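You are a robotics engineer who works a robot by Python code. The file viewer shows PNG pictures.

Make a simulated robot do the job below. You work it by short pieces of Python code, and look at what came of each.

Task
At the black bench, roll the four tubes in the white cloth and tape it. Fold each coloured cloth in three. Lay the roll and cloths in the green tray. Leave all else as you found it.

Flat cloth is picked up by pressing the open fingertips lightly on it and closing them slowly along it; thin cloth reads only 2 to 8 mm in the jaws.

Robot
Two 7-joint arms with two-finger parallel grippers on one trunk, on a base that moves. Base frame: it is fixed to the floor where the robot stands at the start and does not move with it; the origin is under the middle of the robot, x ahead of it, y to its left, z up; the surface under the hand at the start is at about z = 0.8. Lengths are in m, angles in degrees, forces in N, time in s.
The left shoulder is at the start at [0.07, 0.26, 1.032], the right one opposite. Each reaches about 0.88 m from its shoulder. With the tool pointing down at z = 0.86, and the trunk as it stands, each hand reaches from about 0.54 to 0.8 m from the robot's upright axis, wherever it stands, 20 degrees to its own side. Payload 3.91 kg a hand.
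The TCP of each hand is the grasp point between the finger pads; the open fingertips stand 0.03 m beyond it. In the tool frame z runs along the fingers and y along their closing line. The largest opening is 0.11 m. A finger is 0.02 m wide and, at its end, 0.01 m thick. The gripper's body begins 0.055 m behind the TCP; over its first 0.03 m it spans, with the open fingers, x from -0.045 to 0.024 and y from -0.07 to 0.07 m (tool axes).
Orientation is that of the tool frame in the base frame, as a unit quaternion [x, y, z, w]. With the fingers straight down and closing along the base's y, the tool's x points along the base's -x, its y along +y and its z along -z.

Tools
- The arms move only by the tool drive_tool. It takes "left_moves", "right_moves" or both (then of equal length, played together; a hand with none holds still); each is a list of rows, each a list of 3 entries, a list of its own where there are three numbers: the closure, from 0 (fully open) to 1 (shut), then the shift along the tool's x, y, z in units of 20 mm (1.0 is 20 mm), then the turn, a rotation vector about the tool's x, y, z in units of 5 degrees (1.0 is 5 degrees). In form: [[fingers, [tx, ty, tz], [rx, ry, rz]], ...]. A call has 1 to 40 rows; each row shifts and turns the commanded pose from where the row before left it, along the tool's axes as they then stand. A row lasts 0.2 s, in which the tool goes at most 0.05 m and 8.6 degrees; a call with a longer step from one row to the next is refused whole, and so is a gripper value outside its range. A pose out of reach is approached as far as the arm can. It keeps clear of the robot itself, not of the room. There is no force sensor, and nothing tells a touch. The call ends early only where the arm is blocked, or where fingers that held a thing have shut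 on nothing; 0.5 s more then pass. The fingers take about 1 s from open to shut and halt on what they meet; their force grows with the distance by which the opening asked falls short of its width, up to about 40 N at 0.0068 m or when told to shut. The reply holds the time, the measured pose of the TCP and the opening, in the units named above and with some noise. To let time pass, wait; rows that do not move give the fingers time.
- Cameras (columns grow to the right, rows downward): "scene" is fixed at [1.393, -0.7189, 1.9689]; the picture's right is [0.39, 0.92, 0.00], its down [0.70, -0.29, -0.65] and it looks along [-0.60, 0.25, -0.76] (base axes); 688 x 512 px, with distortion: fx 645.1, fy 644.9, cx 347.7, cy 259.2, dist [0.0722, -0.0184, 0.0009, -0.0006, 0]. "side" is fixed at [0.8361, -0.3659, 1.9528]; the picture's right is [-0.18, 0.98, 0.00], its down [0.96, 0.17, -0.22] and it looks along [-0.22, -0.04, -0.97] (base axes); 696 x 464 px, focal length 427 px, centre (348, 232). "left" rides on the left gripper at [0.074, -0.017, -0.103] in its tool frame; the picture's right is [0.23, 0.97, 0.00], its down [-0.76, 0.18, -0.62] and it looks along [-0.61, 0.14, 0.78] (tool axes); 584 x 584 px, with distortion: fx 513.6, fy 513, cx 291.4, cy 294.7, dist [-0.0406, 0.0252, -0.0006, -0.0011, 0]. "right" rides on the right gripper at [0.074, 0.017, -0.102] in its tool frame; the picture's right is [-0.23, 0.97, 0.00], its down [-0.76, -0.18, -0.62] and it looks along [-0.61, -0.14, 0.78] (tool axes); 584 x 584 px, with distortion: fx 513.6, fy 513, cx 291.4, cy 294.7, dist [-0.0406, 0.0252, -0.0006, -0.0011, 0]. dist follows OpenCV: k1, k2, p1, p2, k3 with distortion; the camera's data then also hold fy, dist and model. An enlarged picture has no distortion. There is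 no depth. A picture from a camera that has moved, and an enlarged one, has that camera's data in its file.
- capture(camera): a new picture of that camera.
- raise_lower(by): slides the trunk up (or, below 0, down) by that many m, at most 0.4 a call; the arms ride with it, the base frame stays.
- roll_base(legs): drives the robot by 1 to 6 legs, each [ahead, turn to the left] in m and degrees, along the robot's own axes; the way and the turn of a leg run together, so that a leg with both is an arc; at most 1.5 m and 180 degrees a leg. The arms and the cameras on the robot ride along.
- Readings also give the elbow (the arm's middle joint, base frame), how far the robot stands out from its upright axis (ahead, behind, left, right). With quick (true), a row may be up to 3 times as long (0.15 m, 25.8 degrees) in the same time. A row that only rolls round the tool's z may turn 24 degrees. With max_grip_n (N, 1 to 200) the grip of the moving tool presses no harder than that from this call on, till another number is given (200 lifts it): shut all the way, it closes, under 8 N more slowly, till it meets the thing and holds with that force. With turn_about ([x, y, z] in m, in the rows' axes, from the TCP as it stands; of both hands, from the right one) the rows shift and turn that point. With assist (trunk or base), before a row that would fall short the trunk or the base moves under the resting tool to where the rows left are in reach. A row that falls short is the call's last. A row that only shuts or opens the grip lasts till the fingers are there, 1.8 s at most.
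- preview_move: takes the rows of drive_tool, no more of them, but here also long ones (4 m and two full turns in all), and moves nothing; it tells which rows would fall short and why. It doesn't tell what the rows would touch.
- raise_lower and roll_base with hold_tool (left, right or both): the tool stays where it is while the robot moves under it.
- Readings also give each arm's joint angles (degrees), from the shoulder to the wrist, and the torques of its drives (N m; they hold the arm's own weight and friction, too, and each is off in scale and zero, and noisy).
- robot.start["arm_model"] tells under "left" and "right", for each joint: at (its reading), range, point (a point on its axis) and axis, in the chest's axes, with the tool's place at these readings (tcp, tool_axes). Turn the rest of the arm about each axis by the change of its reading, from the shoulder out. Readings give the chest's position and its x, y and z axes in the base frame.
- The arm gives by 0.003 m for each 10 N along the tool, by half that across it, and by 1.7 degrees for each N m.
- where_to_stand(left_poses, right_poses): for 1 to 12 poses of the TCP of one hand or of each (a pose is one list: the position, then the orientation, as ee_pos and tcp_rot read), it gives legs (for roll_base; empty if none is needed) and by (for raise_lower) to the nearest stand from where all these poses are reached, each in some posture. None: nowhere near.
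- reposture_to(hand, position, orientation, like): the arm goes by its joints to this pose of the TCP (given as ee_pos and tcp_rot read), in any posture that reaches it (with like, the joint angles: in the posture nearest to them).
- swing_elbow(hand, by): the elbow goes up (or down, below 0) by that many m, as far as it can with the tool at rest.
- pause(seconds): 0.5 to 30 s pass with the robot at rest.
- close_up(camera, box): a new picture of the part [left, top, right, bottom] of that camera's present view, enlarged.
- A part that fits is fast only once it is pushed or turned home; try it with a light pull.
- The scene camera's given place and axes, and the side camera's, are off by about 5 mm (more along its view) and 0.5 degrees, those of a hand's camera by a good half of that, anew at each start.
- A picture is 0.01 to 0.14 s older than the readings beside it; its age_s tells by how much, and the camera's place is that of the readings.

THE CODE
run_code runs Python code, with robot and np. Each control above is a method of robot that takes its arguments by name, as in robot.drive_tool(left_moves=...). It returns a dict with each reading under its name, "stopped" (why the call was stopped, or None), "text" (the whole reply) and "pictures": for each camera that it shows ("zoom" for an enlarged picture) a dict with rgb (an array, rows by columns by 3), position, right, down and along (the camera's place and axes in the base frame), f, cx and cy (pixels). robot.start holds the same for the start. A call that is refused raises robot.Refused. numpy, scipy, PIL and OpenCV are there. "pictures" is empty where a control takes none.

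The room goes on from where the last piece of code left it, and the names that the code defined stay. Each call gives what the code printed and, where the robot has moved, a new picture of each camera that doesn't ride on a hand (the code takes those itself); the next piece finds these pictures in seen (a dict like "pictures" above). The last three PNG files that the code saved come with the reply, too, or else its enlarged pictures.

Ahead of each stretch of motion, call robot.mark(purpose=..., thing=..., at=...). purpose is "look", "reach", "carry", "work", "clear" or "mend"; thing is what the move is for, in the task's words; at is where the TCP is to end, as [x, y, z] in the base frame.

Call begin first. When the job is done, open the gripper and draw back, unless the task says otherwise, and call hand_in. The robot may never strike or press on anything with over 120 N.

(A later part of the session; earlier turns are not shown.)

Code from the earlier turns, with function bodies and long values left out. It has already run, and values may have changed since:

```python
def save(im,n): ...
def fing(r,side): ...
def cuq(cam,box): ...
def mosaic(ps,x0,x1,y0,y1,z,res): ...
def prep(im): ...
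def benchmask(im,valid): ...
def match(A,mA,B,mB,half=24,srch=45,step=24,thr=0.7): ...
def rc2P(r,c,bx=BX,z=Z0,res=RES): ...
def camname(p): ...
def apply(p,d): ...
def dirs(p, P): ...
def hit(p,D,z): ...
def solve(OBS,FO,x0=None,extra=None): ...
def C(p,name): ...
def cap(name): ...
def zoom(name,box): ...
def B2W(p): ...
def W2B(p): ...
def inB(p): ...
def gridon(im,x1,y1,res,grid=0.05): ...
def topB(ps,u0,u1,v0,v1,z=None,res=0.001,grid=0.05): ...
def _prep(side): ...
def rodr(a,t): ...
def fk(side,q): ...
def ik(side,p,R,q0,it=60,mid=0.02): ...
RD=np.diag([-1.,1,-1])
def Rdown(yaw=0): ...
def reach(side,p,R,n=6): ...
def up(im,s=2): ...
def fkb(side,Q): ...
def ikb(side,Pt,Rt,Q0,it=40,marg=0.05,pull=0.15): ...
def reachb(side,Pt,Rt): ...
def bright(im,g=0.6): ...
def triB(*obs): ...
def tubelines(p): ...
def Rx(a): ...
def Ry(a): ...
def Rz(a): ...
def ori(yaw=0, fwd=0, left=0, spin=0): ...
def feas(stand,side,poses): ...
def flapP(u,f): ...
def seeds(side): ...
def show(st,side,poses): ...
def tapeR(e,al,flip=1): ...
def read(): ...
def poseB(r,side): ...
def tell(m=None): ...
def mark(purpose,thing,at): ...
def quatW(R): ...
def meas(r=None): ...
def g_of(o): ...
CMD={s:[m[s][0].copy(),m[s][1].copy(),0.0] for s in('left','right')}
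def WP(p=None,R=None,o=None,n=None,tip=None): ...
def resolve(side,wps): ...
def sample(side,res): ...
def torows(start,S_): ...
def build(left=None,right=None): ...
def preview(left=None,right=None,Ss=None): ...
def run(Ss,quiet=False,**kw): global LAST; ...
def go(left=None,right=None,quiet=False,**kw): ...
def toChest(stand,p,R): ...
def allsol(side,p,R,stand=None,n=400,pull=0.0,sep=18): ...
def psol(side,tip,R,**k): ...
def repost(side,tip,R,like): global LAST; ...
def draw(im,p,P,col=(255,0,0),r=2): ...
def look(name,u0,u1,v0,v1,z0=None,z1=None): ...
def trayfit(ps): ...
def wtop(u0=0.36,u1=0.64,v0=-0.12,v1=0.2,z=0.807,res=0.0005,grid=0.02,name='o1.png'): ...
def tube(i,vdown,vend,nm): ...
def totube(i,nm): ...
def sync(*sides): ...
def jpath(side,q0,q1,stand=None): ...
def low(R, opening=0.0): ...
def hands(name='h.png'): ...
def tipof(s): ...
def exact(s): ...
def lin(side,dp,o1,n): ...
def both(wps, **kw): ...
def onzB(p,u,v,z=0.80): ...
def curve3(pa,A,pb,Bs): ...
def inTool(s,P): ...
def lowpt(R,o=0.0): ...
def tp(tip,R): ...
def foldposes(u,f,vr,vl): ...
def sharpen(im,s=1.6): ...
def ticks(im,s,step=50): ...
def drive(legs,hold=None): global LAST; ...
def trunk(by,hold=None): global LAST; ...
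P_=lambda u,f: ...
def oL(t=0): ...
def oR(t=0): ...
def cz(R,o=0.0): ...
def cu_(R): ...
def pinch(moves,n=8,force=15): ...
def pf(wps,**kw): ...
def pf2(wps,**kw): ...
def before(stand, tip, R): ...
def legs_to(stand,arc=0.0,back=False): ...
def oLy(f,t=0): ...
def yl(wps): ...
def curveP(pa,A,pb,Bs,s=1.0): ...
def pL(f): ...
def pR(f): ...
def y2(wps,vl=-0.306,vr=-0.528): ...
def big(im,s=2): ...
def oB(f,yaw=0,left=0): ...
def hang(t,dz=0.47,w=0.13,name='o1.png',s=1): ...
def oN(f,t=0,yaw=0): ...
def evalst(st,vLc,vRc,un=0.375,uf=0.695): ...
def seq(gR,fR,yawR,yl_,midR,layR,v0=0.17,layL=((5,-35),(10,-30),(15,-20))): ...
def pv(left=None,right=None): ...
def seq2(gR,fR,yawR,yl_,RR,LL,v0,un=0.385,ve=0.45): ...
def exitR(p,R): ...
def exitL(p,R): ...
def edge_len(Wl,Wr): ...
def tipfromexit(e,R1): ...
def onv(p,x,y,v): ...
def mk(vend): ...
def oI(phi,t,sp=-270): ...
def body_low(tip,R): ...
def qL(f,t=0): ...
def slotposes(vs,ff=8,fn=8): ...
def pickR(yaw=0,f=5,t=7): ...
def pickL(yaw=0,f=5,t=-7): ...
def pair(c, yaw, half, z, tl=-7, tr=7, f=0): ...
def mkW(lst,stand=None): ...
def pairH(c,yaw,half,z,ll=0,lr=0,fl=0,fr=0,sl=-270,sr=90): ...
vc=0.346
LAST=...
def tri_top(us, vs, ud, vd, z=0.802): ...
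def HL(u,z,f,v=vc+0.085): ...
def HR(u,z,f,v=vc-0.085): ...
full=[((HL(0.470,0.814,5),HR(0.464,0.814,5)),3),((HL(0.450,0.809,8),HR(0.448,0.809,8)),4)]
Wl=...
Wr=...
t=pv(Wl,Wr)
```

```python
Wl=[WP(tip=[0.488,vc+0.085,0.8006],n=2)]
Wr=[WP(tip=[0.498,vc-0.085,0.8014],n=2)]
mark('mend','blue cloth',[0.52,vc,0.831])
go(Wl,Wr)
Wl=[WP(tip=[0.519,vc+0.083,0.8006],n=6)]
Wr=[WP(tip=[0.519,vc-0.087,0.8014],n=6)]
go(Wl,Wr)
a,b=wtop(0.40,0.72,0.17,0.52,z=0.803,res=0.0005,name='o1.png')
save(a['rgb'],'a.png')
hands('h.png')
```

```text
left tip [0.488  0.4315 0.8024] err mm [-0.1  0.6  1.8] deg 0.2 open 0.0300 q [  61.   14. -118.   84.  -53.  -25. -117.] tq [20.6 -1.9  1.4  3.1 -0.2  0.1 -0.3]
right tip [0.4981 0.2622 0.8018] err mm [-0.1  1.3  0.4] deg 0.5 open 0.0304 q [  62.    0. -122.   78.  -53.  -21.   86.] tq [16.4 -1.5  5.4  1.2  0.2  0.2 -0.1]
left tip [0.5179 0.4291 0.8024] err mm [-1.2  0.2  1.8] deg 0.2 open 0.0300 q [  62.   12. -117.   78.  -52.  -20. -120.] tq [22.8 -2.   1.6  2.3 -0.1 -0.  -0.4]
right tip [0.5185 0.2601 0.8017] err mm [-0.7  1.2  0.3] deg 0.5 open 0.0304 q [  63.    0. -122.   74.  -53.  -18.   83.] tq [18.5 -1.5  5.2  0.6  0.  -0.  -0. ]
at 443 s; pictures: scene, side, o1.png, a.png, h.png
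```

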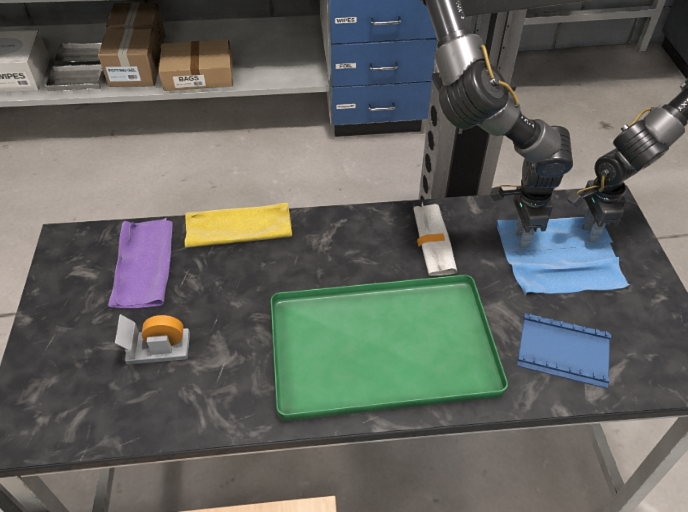

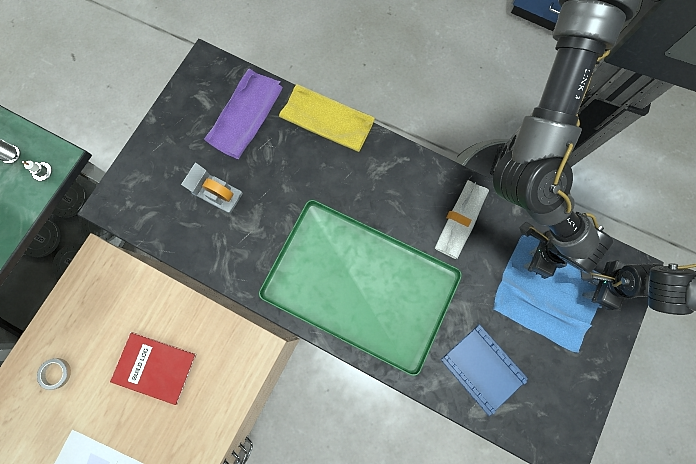

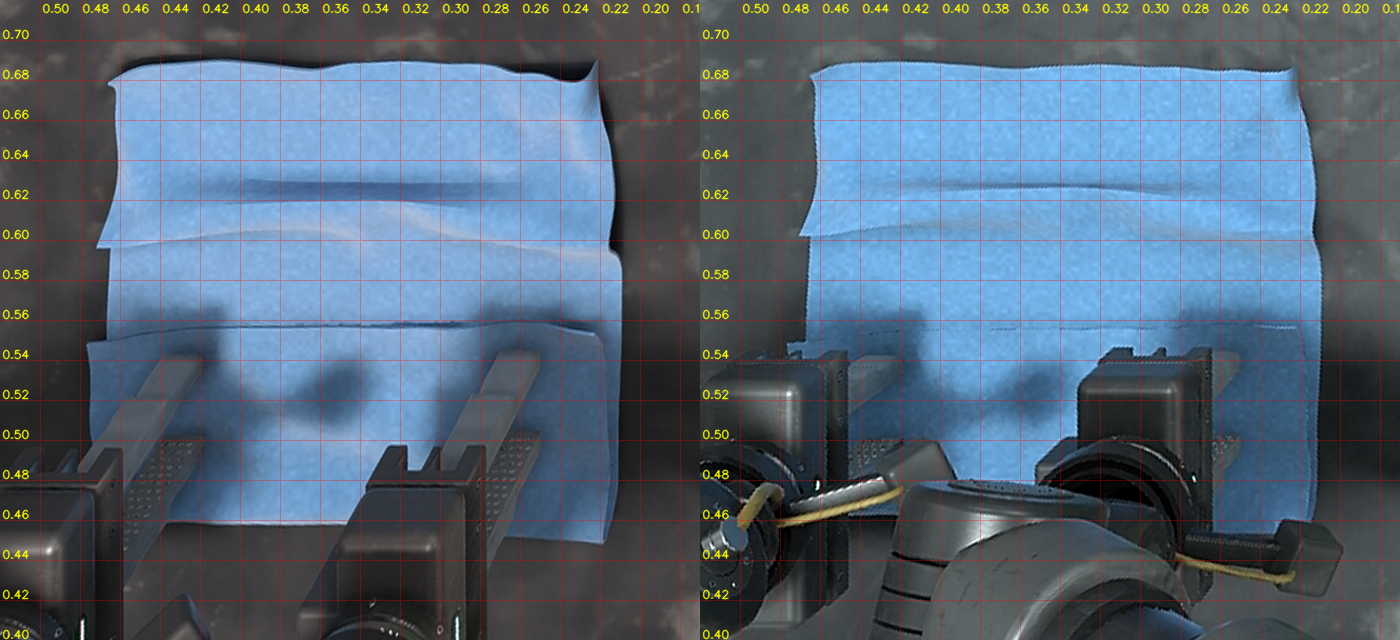

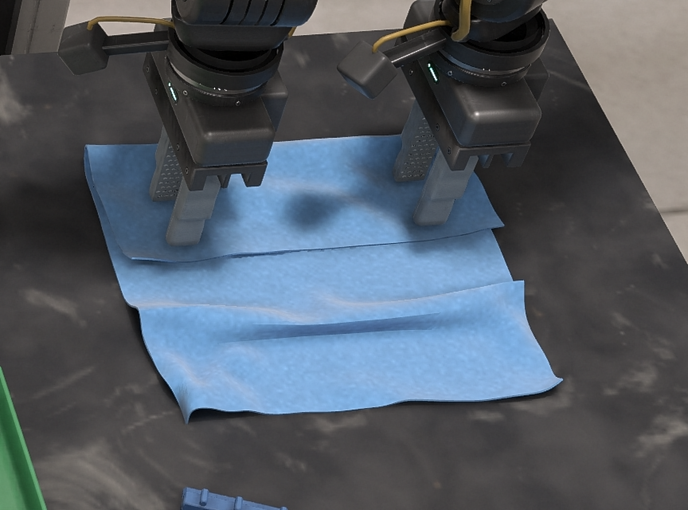

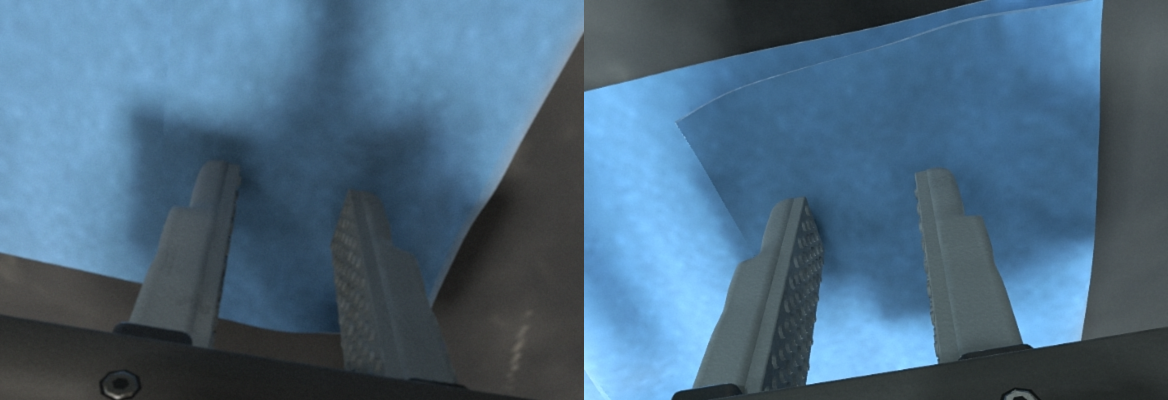

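```python
m=meas()
for s in('left','right'): print(s,'y z-comp deg',np.degrees(m[s][1][2,1]).round(2),'y',m[s][1][:,1].round(3))
o=0.028
Wl=[WP(tip=[0.524,0.428,0.812],R=HL(0,0,-1)[1],o=o,n=2),WP(tip=[0.543,0.425,0.810],n=2),WP(tip=[0.5435,0.425,0.8008],n=3)]
Wr=[WP(tip=[0.526,0.260,0.812],R=HR(0,0,-1)[1],o=o,n=2),WP(tip=[0.547,0.262,0.810],n=2),WP(tip=[0.5475,0.262,0.8012],n=3)]
mark('mend','blue cloth',[0.545,vc,0.831])
go(Wl,Wr)
m=meas()
for s in('left','right'): print(s,'y z-comp deg',np.degrees(m[s][1][2,1]).round(2))
a,b=wtop(0.42,0.72,0.17,0.52,z=0.803,res=0.0005,name='o1.png')
hands('h.png')
```

```text
left y z-comp deg -0.09 y [-1.    -0.003 -0.002]
right y z-comp deg -0.44 y [-1.    -0.003 -0.008]
left tip [0.5429 0.4255 0.802 ] err mm [-0.6  0.5  1.2] deg 0.2 open 0.0270 q [  63.    9. -117.   71.  -53.  -15. -123.] tq [22.1 -1.9  1.3  2.8 -0.3  0.2 -0.3]
right tip [0.5475 0.2631 0.8012] err mm [-0.1  1.2  0. ] deg 0.2 open 0.0274 q [  64.   -1. -122.   68.  -52.  -12.   78.] tq [18.4 -0.3  5.2 -0.4 -0.1  0.  -0.1]
left y z-comp deg 0.99
right y z-comp deg 0.89
at 445 s; pictures: scene, side, o1.png, h.png
```

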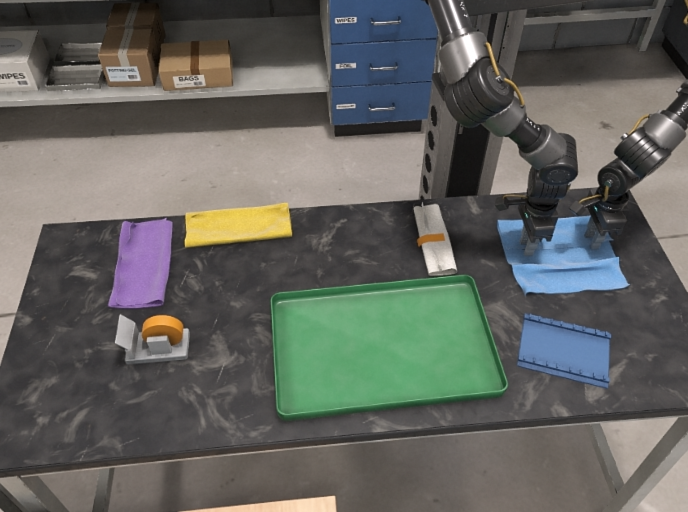

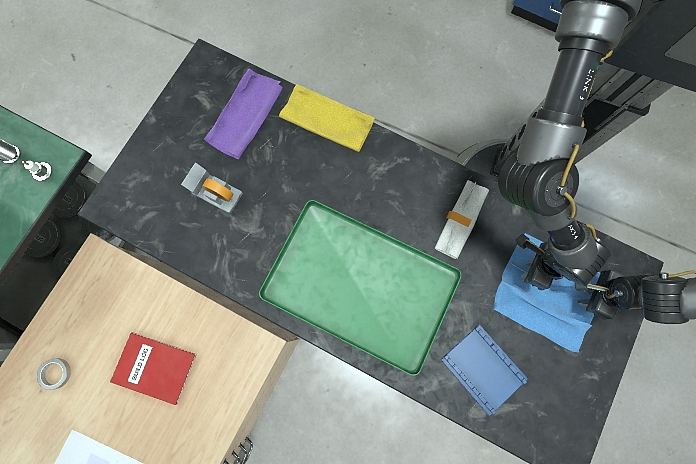

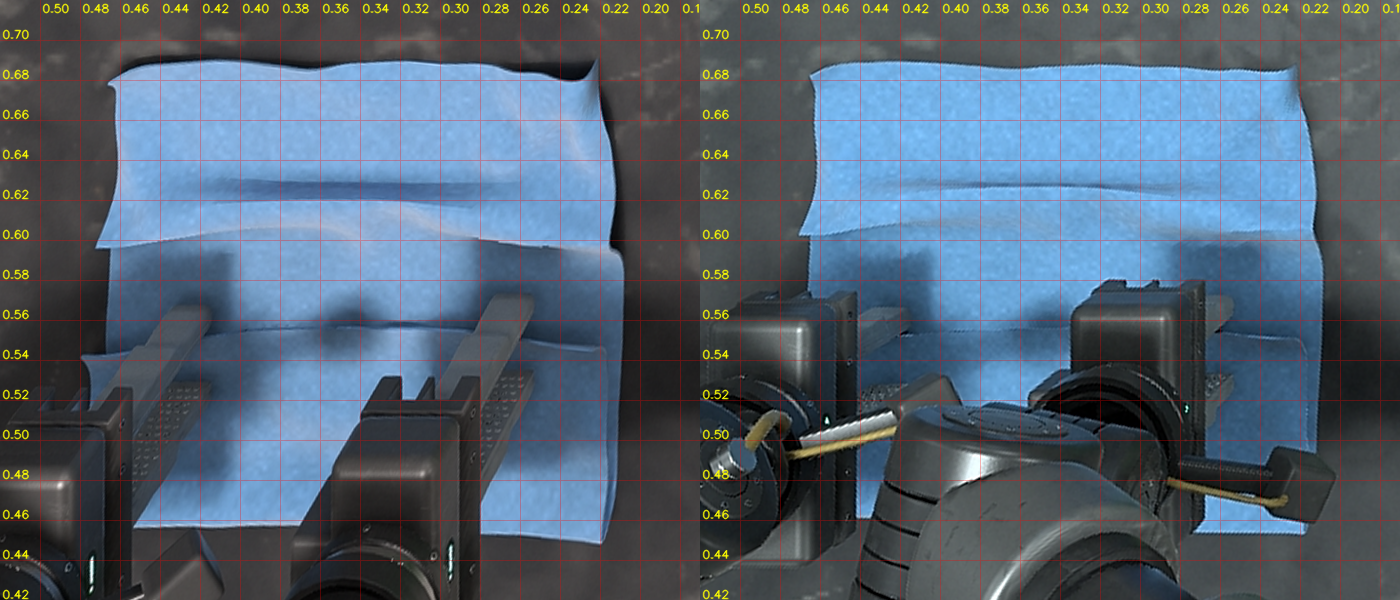

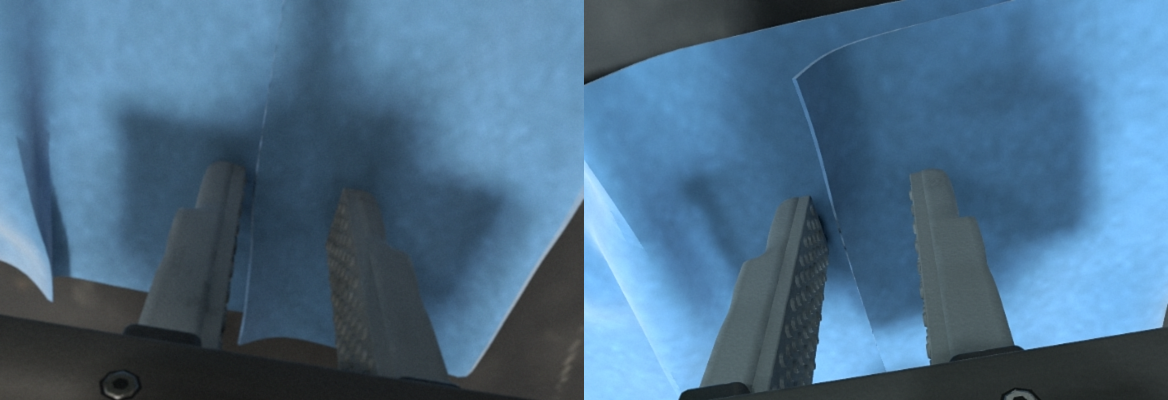

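```python
mark('mend','blue cloth',[0.533,vc,0.832])
print(pinch({'left':[-0.0125,0,0.0006],'right':[-0.0125,0,0.0007]},n=6,force=6))
hands('h0.png')
m=meas()
if m['left'][2]>0.0008 and m['right'][2]>0.0008:
    mark('mend','blue cloth',[0.558,vc,0.84])
    Wl=[WP(tip=[0.535,0.424,0.820],n=3),WP(tip=[0.556,0.423,0.826],n=4),WP(tip=[0.563,0.423,0.811],n=3)]
    Wr=[WP(tip=[0.536,0.261,0.820],n=3),WP(tip=[0.548,0.260,0.826],n=4),WP(tip=[0.555,0.260,0.811],n=3)]
    go(Wl,Wr)
a,b=wtop(0.42,0.72,0.17,0.52,z=0.803,res=0.0005,name='o1.png')
hands('h.png')
```

```text
left tip [0.5303 0.4254 0.8026] err mm [-0.7  0.4  1.2] deg 0.2 open 0.0019 q [  63.   10. -117.   74.  -53.  -17. -122.] tq [22.9 -1.2  1.7  3.4 -0.4  0.1 -0.3]
right tip [0.536  0.2624 0.8015] err mm [ 0.8  0.4 -0.4] deg 0.4 open 0.0023 q [  64.   -0. -122.   70.  -52.  -14.   80.] tq [16.7 -1.   4.8  1.   0.1  0.1 -0. ]
{'left': 0.0019, 'right': 0.0023}
left tip [0.563  0.4235 0.8118] err mm [0.  0.5 0.8] deg 0.0 open 0.0019 q [  64.    8. -116.   68.  -54.  -12. -125.] tq [23.9 -1.4  1.8  2.6 -0.2  0.  -0.2]
right tip [0.5553 0.2604 0.8096] err mm [ 0.2  0.4 -1.4] deg 0.2 open 0.0023 q [  65.   -0. -122.   68.  -52.  -12.   79.] tq [18.8 -0.9  6.1  1.   0.1  0.1 -0. ]
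at 450 s; pictures: scene, side, h0.png, o1.png, h.png
```

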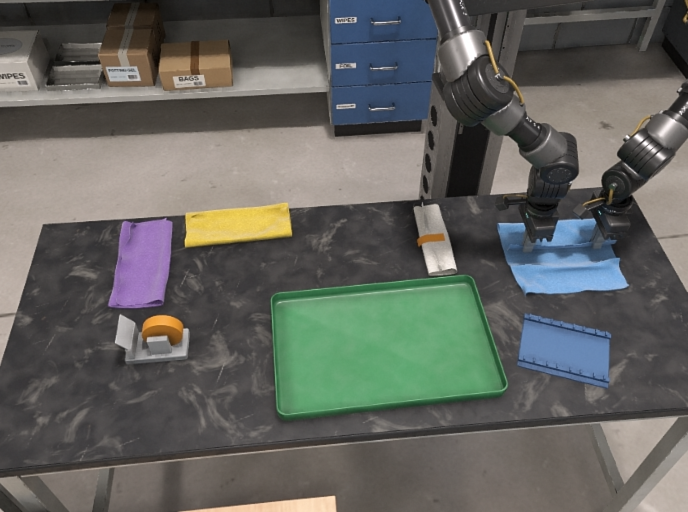

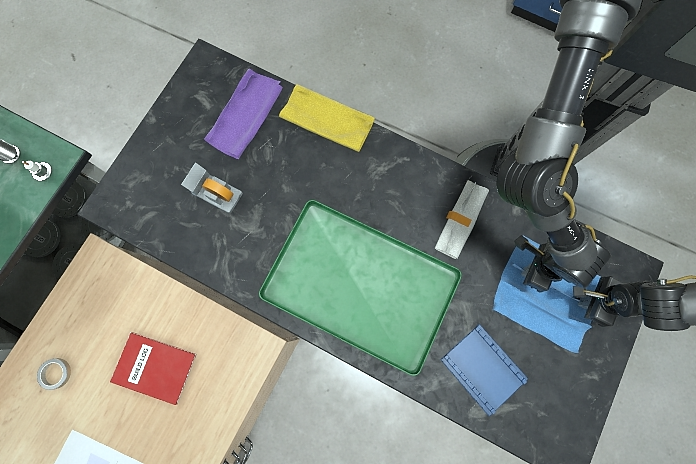

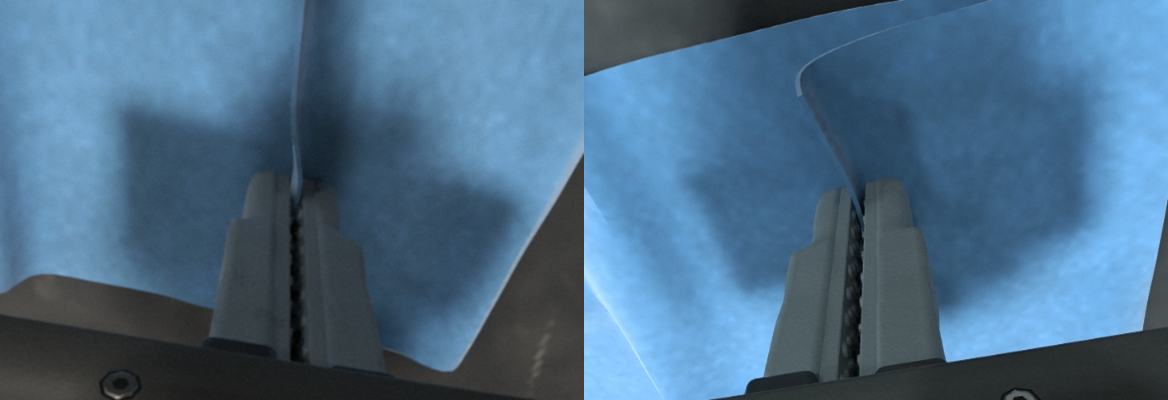

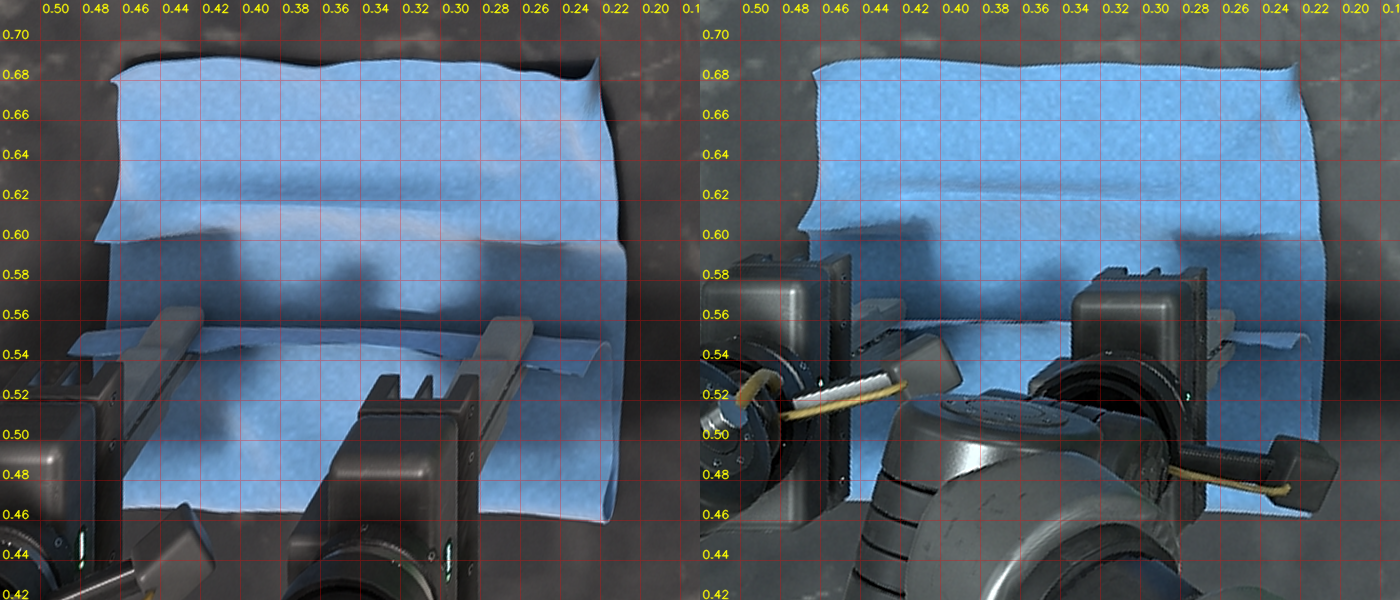

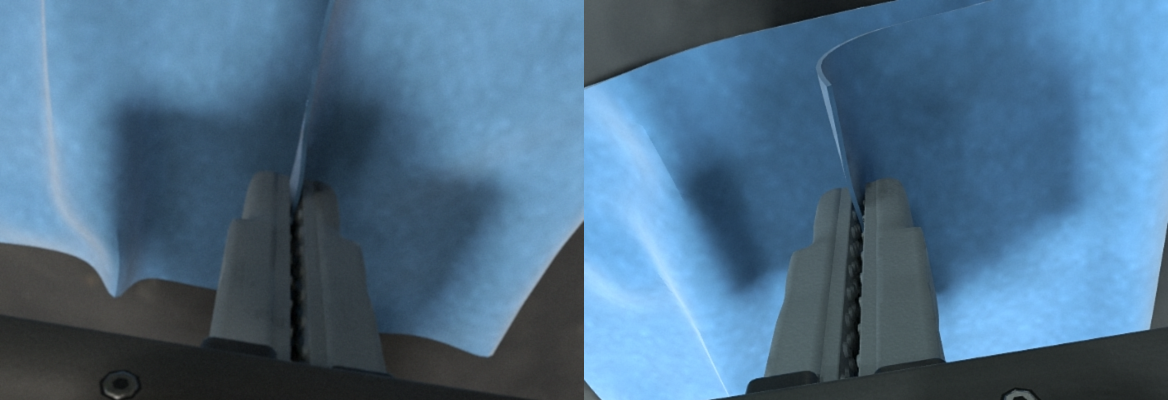

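```python
mark('reach','blue cloth',[0.676,vc,0.83])
Wl=[WP(tip=[0.565,0.423,0.809],o=0.013,n=2),WP(tip=[0.591,0.423,0.8075],n=3),WP(tip=[0.61,0.424,0.832],R=HL(0,0,2)[1],o=0.02,n=3),WP(tip=[0.668,0.424,0.828],R=HL(0,0,-1)[1],o=0.032,n=4),WP(tip=[0.6775,0.424,0.806],n=3)]
Wr=[WP(tip=[0.557,0.260,0.810],o=0.013,n=2),WP(tip=[0.586,0.260,0.8085],n=3),WP(tip=[0.605,0.261,0.832],R=HR(0,0,2)[1],o=0.02,n=3),WP(tip=[0.666,0.262,0.828],R=HR(0,0,-1)[1],o=0.032,n=4),WP(tip=[0.6755,0.262,0.808],n=3)]
t=pv(Wl,Wr); print(t[:200])
if 'every row' in t:
    go(Wl,Wr)
    a,b=wtop(0.42,0.72,0.17,0.52,z=0.803,res=0.0005,name='o1.png')
    hands('h.png')
```

```text
every row is in reach
left tip [0.6752 0.4244 0.8082] err mm [-2.4  0.6  2.2] deg 0.5 open 0.0319 q [  62.  -13. -148.   20.  -41.   31. -125.] tq [26.6 -3.8 -1.7 -2.2 -0.4  0.  -0.4]
right tip [0.6756 0.2624 0.8069] err mm [ 0.   0.4 -1.1] deg 0.2 open 0.0323 q [  61.  -16. -140.   18.  -47.   25.   63.] tq [21.  -3.5  1.9 -3.8  0.1  0.   0. ]
at 454 s; pictures: scene, side, o1.png, h.png
```

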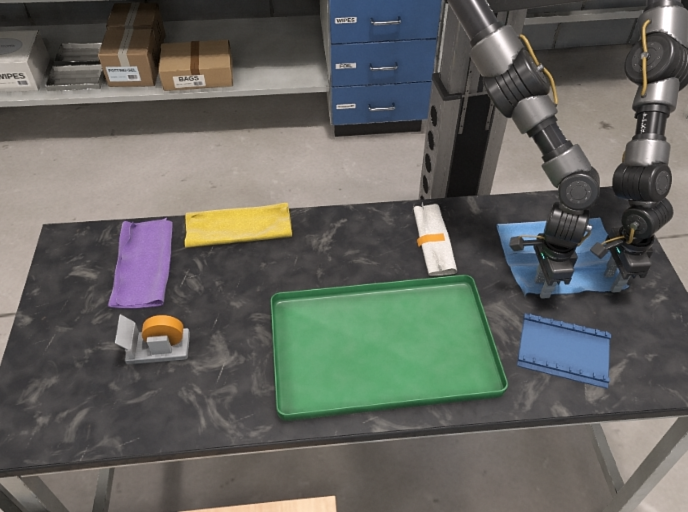

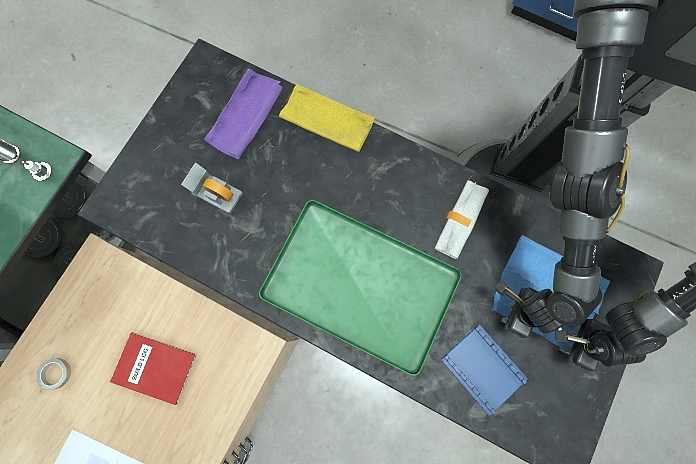

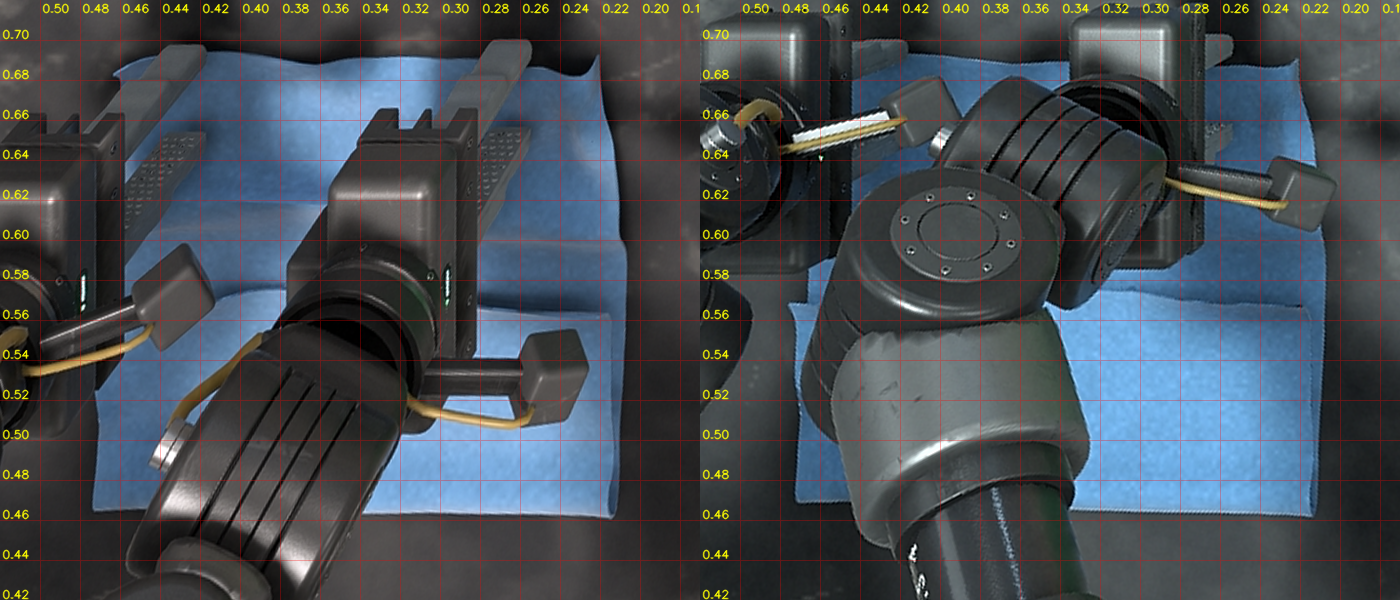

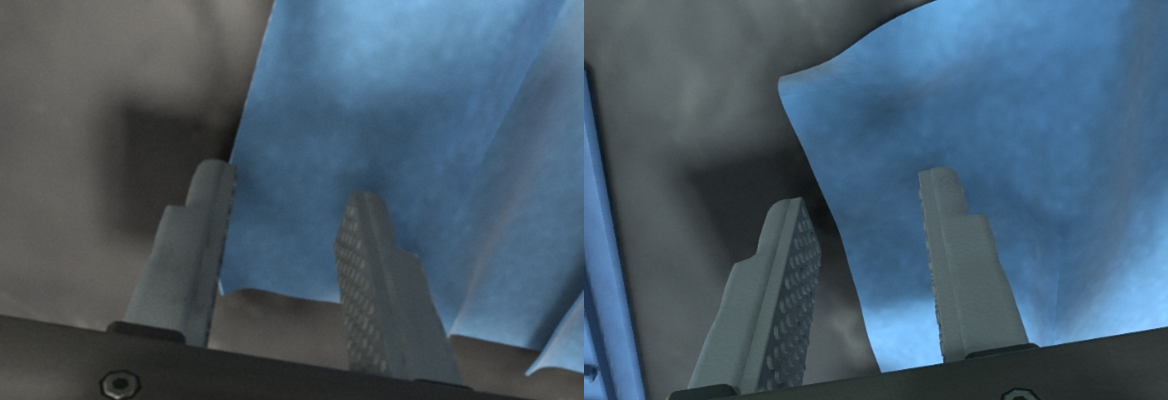

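```python
mark('reach','blue cloth',[0.677,vc,0.829])
trunk(-0.025,hold='both')
Wl=[WP(tip=[0.6790,0.424,0.805],R=HL(0,0,-1)[1],n=1),WP(tip=[0.6795,0.424,0.7990],n=2)]
Wr=[WP(tip=[0.675,0.262,0.805],R=HR(0,0,-1)[1],n=1),WP(tip=[0.6745,0.262,0.7993],n=2)]
go(Wl,Wr)
hands('h0.png')
print(meas()['stand'])
```

```text
left tip [0.6745 0.4248 0.8078] err mm [-5.   1.   8.8] deg 0.6 open 0.0319 q [  62.  -13. -147.   20.  -41.   30. -125.] tq [26.7 -4.  -1.8 -2.2 -0.3  0.1 -0.3]
right tip [0.6751 0.2621 0.8057] err mm [0.6 0.3 6.4] deg 0.4 open 0.0323 q [  60.  -17. -142.   17.  -47.   26.   64.] tq [20.2 -3.3  1.2 -3.8  0.2  0.1 -0. ]
(np.float64(0.10800722417401443), np.float64(0.2599725745655187), np.float64(6.781042696328106), np.float64(1.4263))
at 456 s; pictures: scene, side, h0.png
```

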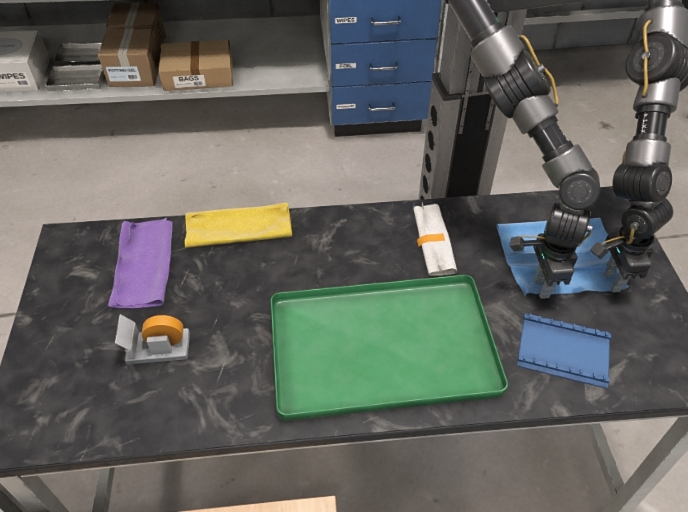

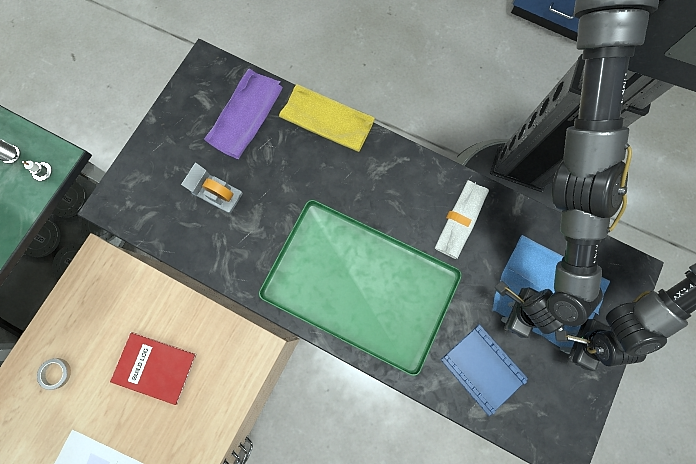

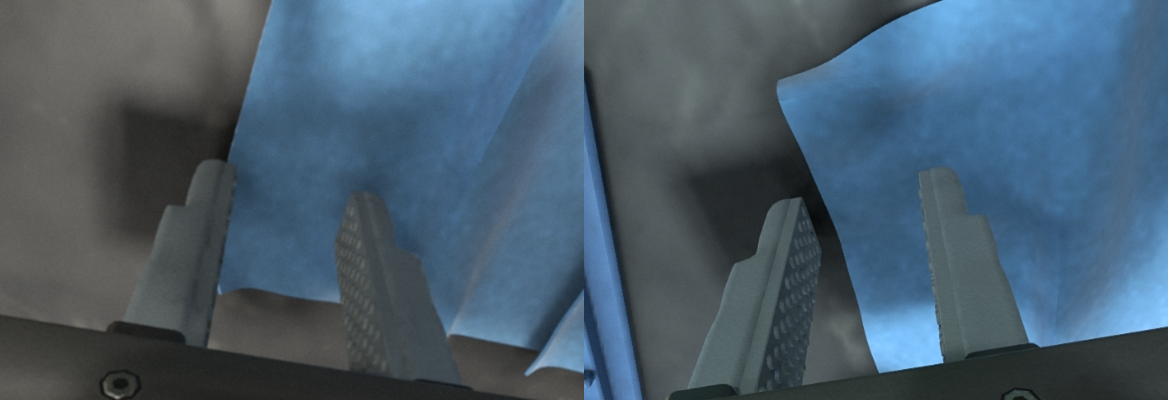

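```python
print(LAST['text'][-500:])
m=meas()
for s in('left','right'): CMD[s][0],CMD[s][1]=m[s][0],m[s][1]
print(CMD['left'])
```

```text
26.4, 64.0]
right_joint torques: [20.23, -3.26, 1.17, -3.8, 0.17, 0.09, -0.02]
right_elbow: [0.517, 0.017, 1.228]
left joints allow a turn about the tool's z of: [40.0, -300.0]
right joints allow a turn about the tool's z of: [110.0, -240.0]
trunk travel left (down, up): [-0.936, 0.004]
robot x, y, heading: [0.178, 0.2163, -10.5]
stands out: [0.64, 0.28, 0.33, 0.33]
chest position: [0.1809, 0.2157, 1.4263]
chest axes: [[0.9828, -0.1847, -0.0002], [0.1847, 0.9828, -0.0002], [0.0002, 0.0002, 1.0]]
[array([0.675 , 0.425 , 0.8378]), array([[ 0.006 , -0.9999, -0.0159],
       [-0.9999, -0.0059, -0.0082],
       [ 0.0081,  0.0159, -0.9998]]), np.float64(0.7090909090909091)]
at 456 s; pictures: none, as the robot has not moved
```

```python
mark('reach','blue cloth',[0.677,vc,0.829])
Wl=[WP(tip=[0.679,0.424,0.832],R=HL(0,0,-1)[1],n=3)]
Wr=[WP(tip=[0.6745,0.262,0.832],R=HR(0,0,-1)[1],n=3)]
go(Wl,Wr)
trunk(-0.024); print(LAST['text'][:200]); tell()
Wl=[WP(tip=[0.6795,0.424,0.7990],R=HL(0,0,-1)[1],n=3)]
Wr=[WP(tip=[0.6745,0.262,0.7993],R=HR(0,0,-1)[1],n=3)]
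go(Wl,Wr)
hands('h0.png')
```

```text
left tip [0.6797 0.4235 0.8324] err mm [ 0.6 -0.6  0.4] deg 0.3 open 0.0319 q [  66.  -11. -136.   26.  -49.   22. -132.] tq [26.4 -4.2 -1.5 -1.7 -0.2  0.2 -0.3]
right tip [0.6742 0.2618 0.8315] err mm [-0.3 -0.3 -0.5] deg 0.3 open 0.0323 q [  66.   -9. -124.   32.  -54.   11.   59.] tq [21.1 -3.   3.2 -2.1  0.   0.2 -0. ]
clock: 458.0
left_ee_pos: [0.7753, 0.2005, 0.8389]
left_tcp_rot: [-0.591, 0.807, 0.006, -0.003]
left_opening: 0.0319
left_joint angles: [66.5, -10.4, -135.8, 26.8, -48.7, 21.9, -132.0]
left_joint torq
left tcp [0.6797 0.4235 0.8389] tip [0.6793 0.4235 0.8089] z [-0.01  0.   -1.  ] y [-1.    0.    0.01] open 0.0319 q [  66.  -10. -136.   27.  -49.   22. -132.]
right tcp [0.6748 0.2617 0.8378] tip [0.6743 0.2618 0.8078] z [-0.02  0.   -1.  ] y [-1.    0.    0.02] open 0.0323 q [  66.  -10. -124.   32.  -54.   11.   59.]
stand [0.107 0.259 6.781 1.401] t 458.0
left tip [0.6798 0.4238 0.801 ] err mm [ 0.3 -0.3  2. ] deg 0.2 open 0.0319 q [  64.  -13. -141.   20.  -46.   28. -131.] tq [24.  -4.2 -1.6 -1.1 -0.1  0.  -0.3]
right tip [0.6741 0.2622 0.8003] err mm [-0.5  0.1  1. ] deg 0.5 open 0.0323 q [  64.  -11. -126.   28.  -53.   13.   58.] tq [20.2 -2.4  3.1 -1.9  0.   0.2 -0.1]
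at 459 s; pictures: scene, side, h0.png
```

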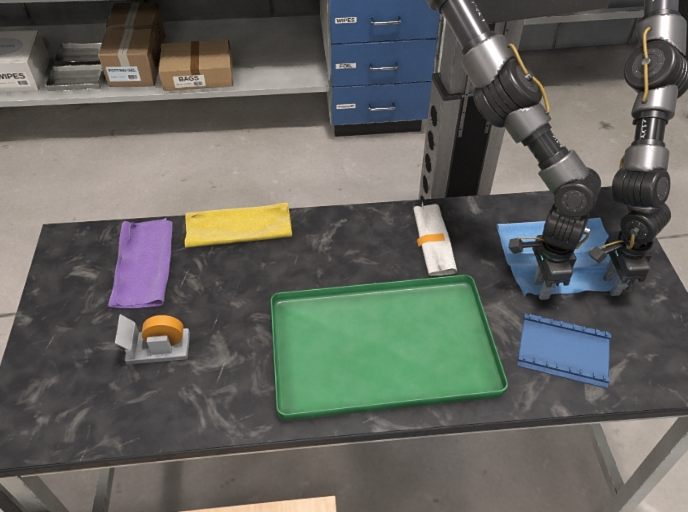

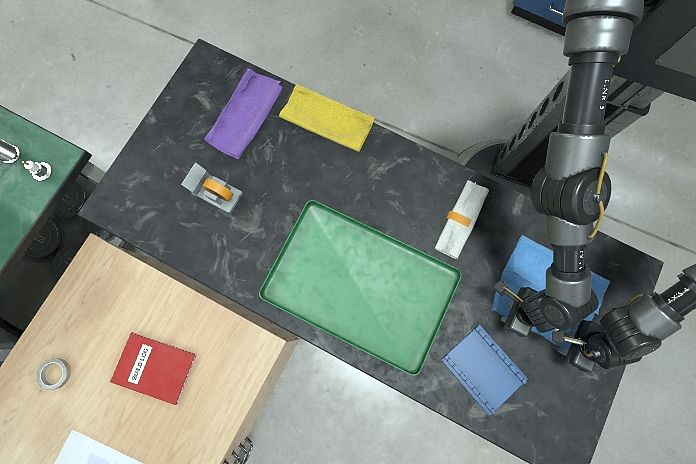

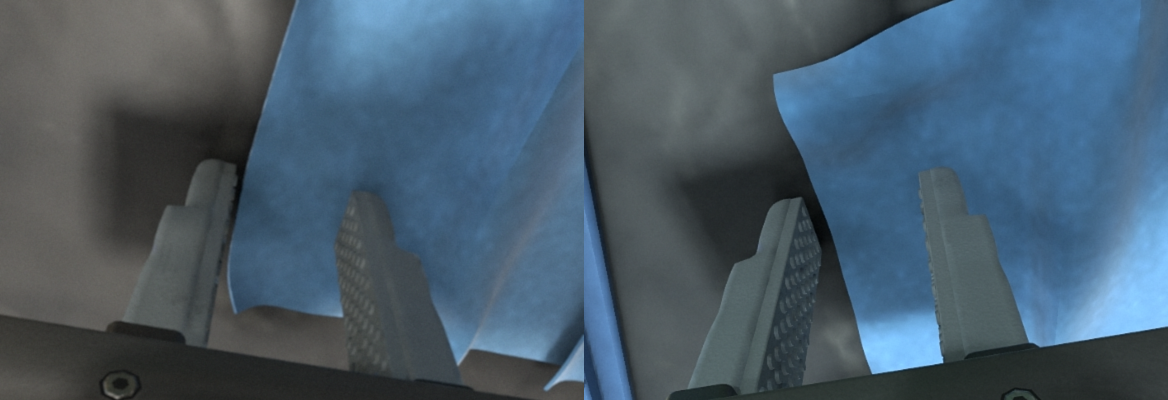

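```python
mark('work','blue cloth',[0.662,vc,0.83])
op=pinch({'left':[-0.0148,0,0.0],'right':[-0.015,0,0.0]},n=7,force=8); print(op)
hands('h0.png')
if min(op.values())>0.0008:
    def H2(u,z,f,du=0.004): return (HL(u+du,z,f,0.425),HR(u,z,f,0.262))
    full=[(H2(0.664,0.826,3),3),(H2(0.640,0.868,5),4),(H2(0.585,0.888,2),4),(H2(0.532,0.862,-2),4),(H2(0.510,0.826,-4),4)]
    Wl,Wr=mkW(full); t=pv(Wl,Wr); print(t[:200])
    if 'every row' in t:
        mark('work','blue cloth',[0.51,vc,0.856])
        go(Wl,Wr)
        a,b=wtop(0.42,0.72,0.17,0.52,z=0.805,res=0.0005,name='o1.png')
        hands('h.png')
```

```text
left tip [0.6652 0.4232 0.8013] err mm [ 0.4 -0.9  2.3] deg 0.3 open 0.0019 q [  67.   -8. -132.   34.  -49.   16. -131.] tq [24.  -2.1 -1.1 -0.7 -0.4 -0.  -0.3]
right tip [0.6594 0.2619 0.8007] err mm [-0.2 -0.2  1.4] deg 0.4 open 0.0019 q [  66.   -7. -122.   38.  -54.    6.   61.] tq [19.6 -1.6  4.3 -1.1 -0.1 -0.1 -0. ]
{'left': 0.0019, 'right': 0.0019}
every row is in reach
left tip [0.5141 0.4256 0.8259] err mm [ 0.1  0.5 -0.1] deg 0.2 open 0.0023 q [  69.   11. -118.   85.  -58.  -14. -113.] tq [24.  -0.2  1.7  3.1 -0.7 -0.  -0.3]
right tip [0.5107 0.2615 0.8262] err mm [ 0.7 -0.7  0.2] deg 0.2 open 0.0019 q [  66.    3. -116.   82.  -60.  -16.   86.] tq [18.3 -1.1  5.5  0.4 -0.4  0.2 -0. ]
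at 465 s; pictures: scene, side, h0.png, o1.png, h.png
```

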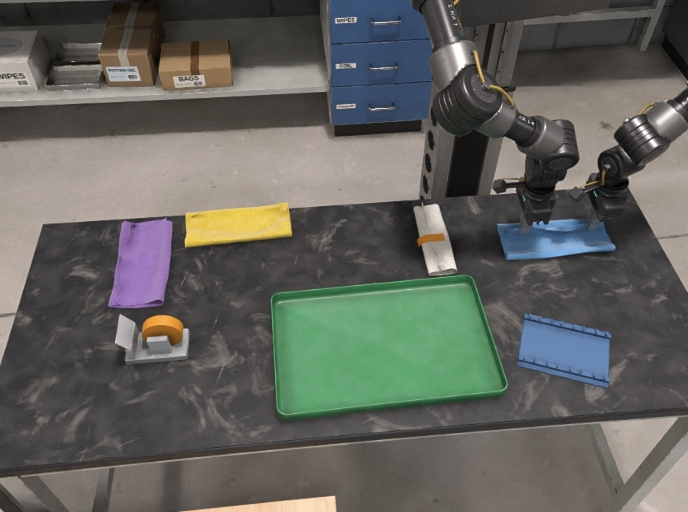

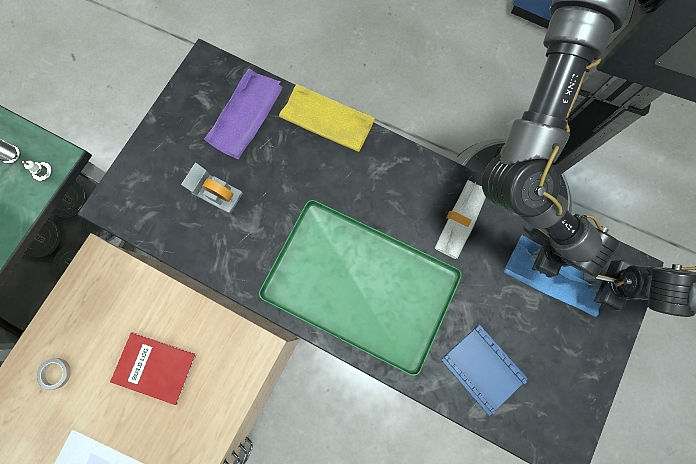

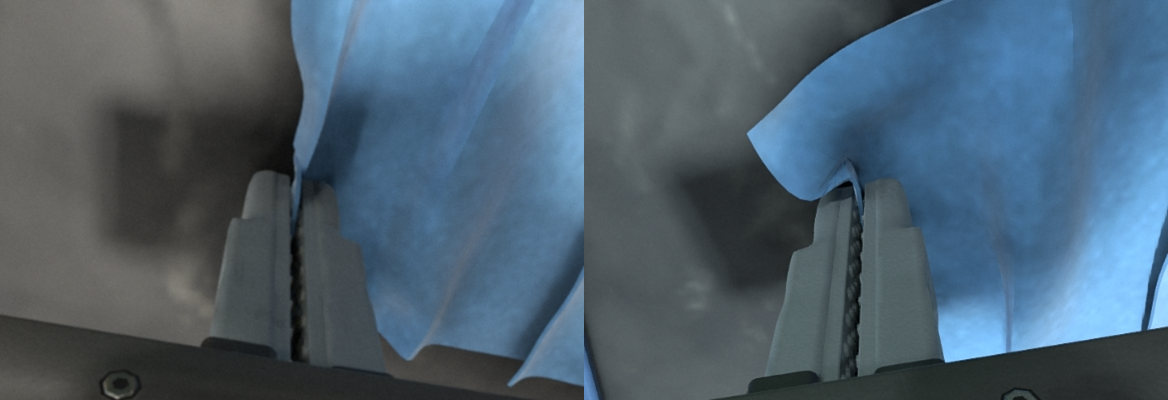

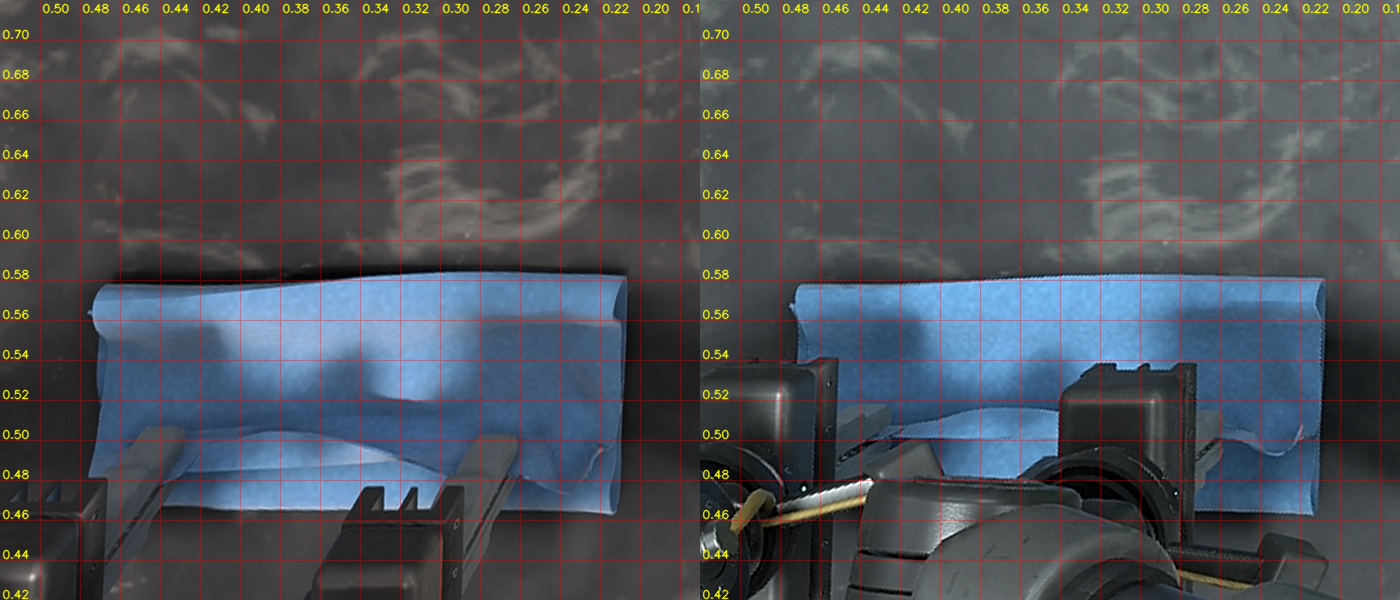

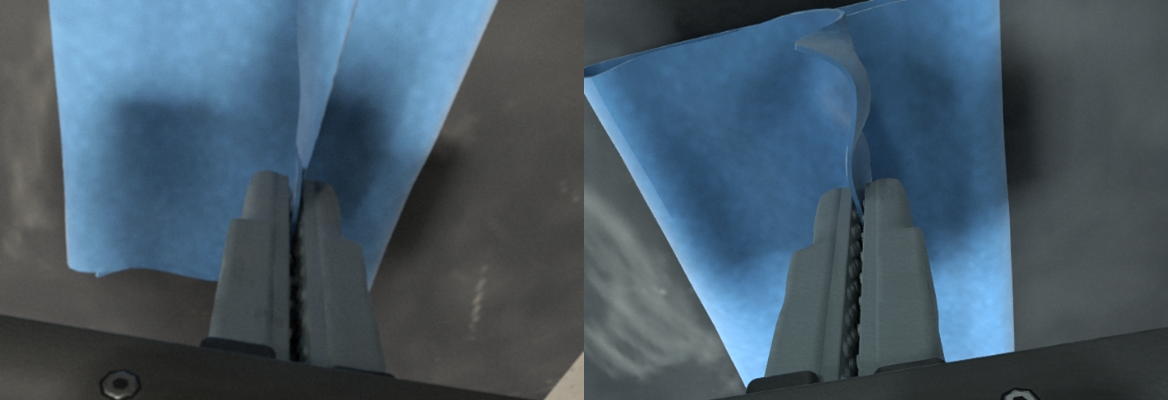

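```python
mark('work','blue cloth',[0.50,vc,0.84])
Wl=[WP(tip=[0.506,0.425,0.8125],R=HL(0,0,3)[1],n=4)]
Wr=[WP(tip=[0.501,0.262,0.8125],R=HR(0,0,3)[1],n=4)]
go(Wl,Wr)
mark('reach','blue cloth',[0.522,vc,0.89])
Wl=[WP(tip=[0.503,0.425,0.811],o=0.014,n=2),WP(tip=[0.468,0.425,0.8095],n=4),WP(tip=[0.462,0.428,0.84],o=0.02,n=3),WP(tip=[0.522,0.442,0.865],R=pickL(0,0,0),o=0.04,n=12)]
Wr=[WP(tip=[0.498,0.262,0.812],o=0.014,n=2),WP(tip=[0.464,0.262,0.8105],n=4),WP(tip=[0.458,0.258,0.84],o=0.02,n=3),WP(tip=[0.522,0.243,0.865],R=pickR(0,0,0),o=0.04,n=12)]
t=pv(Wl,Wr); print(t[:300])
if 'every row' in t:
    go(Wl,Wr)
    a,b=wtop(0.42,0.62,0.17,0.52,z=0.805,res=0.0005,name='o1.png')
    save(a['rgb'],'a.png')
    hands('h.png')
```

```text
left tip [0.5061 0.4256 0.8127] err mm [0.3 0.7 0.2] deg 0.4 open 0.0023 q [  67.   13. -120.   90.  -54.  -25. -111.] tq [22.6 -0.3  1.8  3.3 -0.6 -0.1 -0.4]
right tip [0.5014 0.2614 0.8127] err mm [ 0.4 -0.5  0.2] deg 0.2 open 0.0019 q [  64.    2. -118.   86.  -59.  -26.   90.] tq [17.  -0.8  6.2  1.4 -0.5  0.1  0. ]
every row is in reach
left tip [0.5225 0.4433 0.8643] err mm [ 0.5  1.3 -0.7] deg 0.3 open 0.0403 q [  66.   18. -103.   92.  -70.  -24.  -25.] tq [23.1 -0.8  3.   4.  -0.3  0.1 -0.4]
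right tip [0.5219 0.2429 0.865 ] err mm [-0.2 -0.1 -0. ] deg 0.2 open 0.0391 q [ 57.  10. -91.  89. -82. -32. 173.] tq [17.7 -1.3  6.9  3.   0.1  0.1 -0. ]
at 472 s; pictures: scene, side, o1.png, a.png, h.png
```

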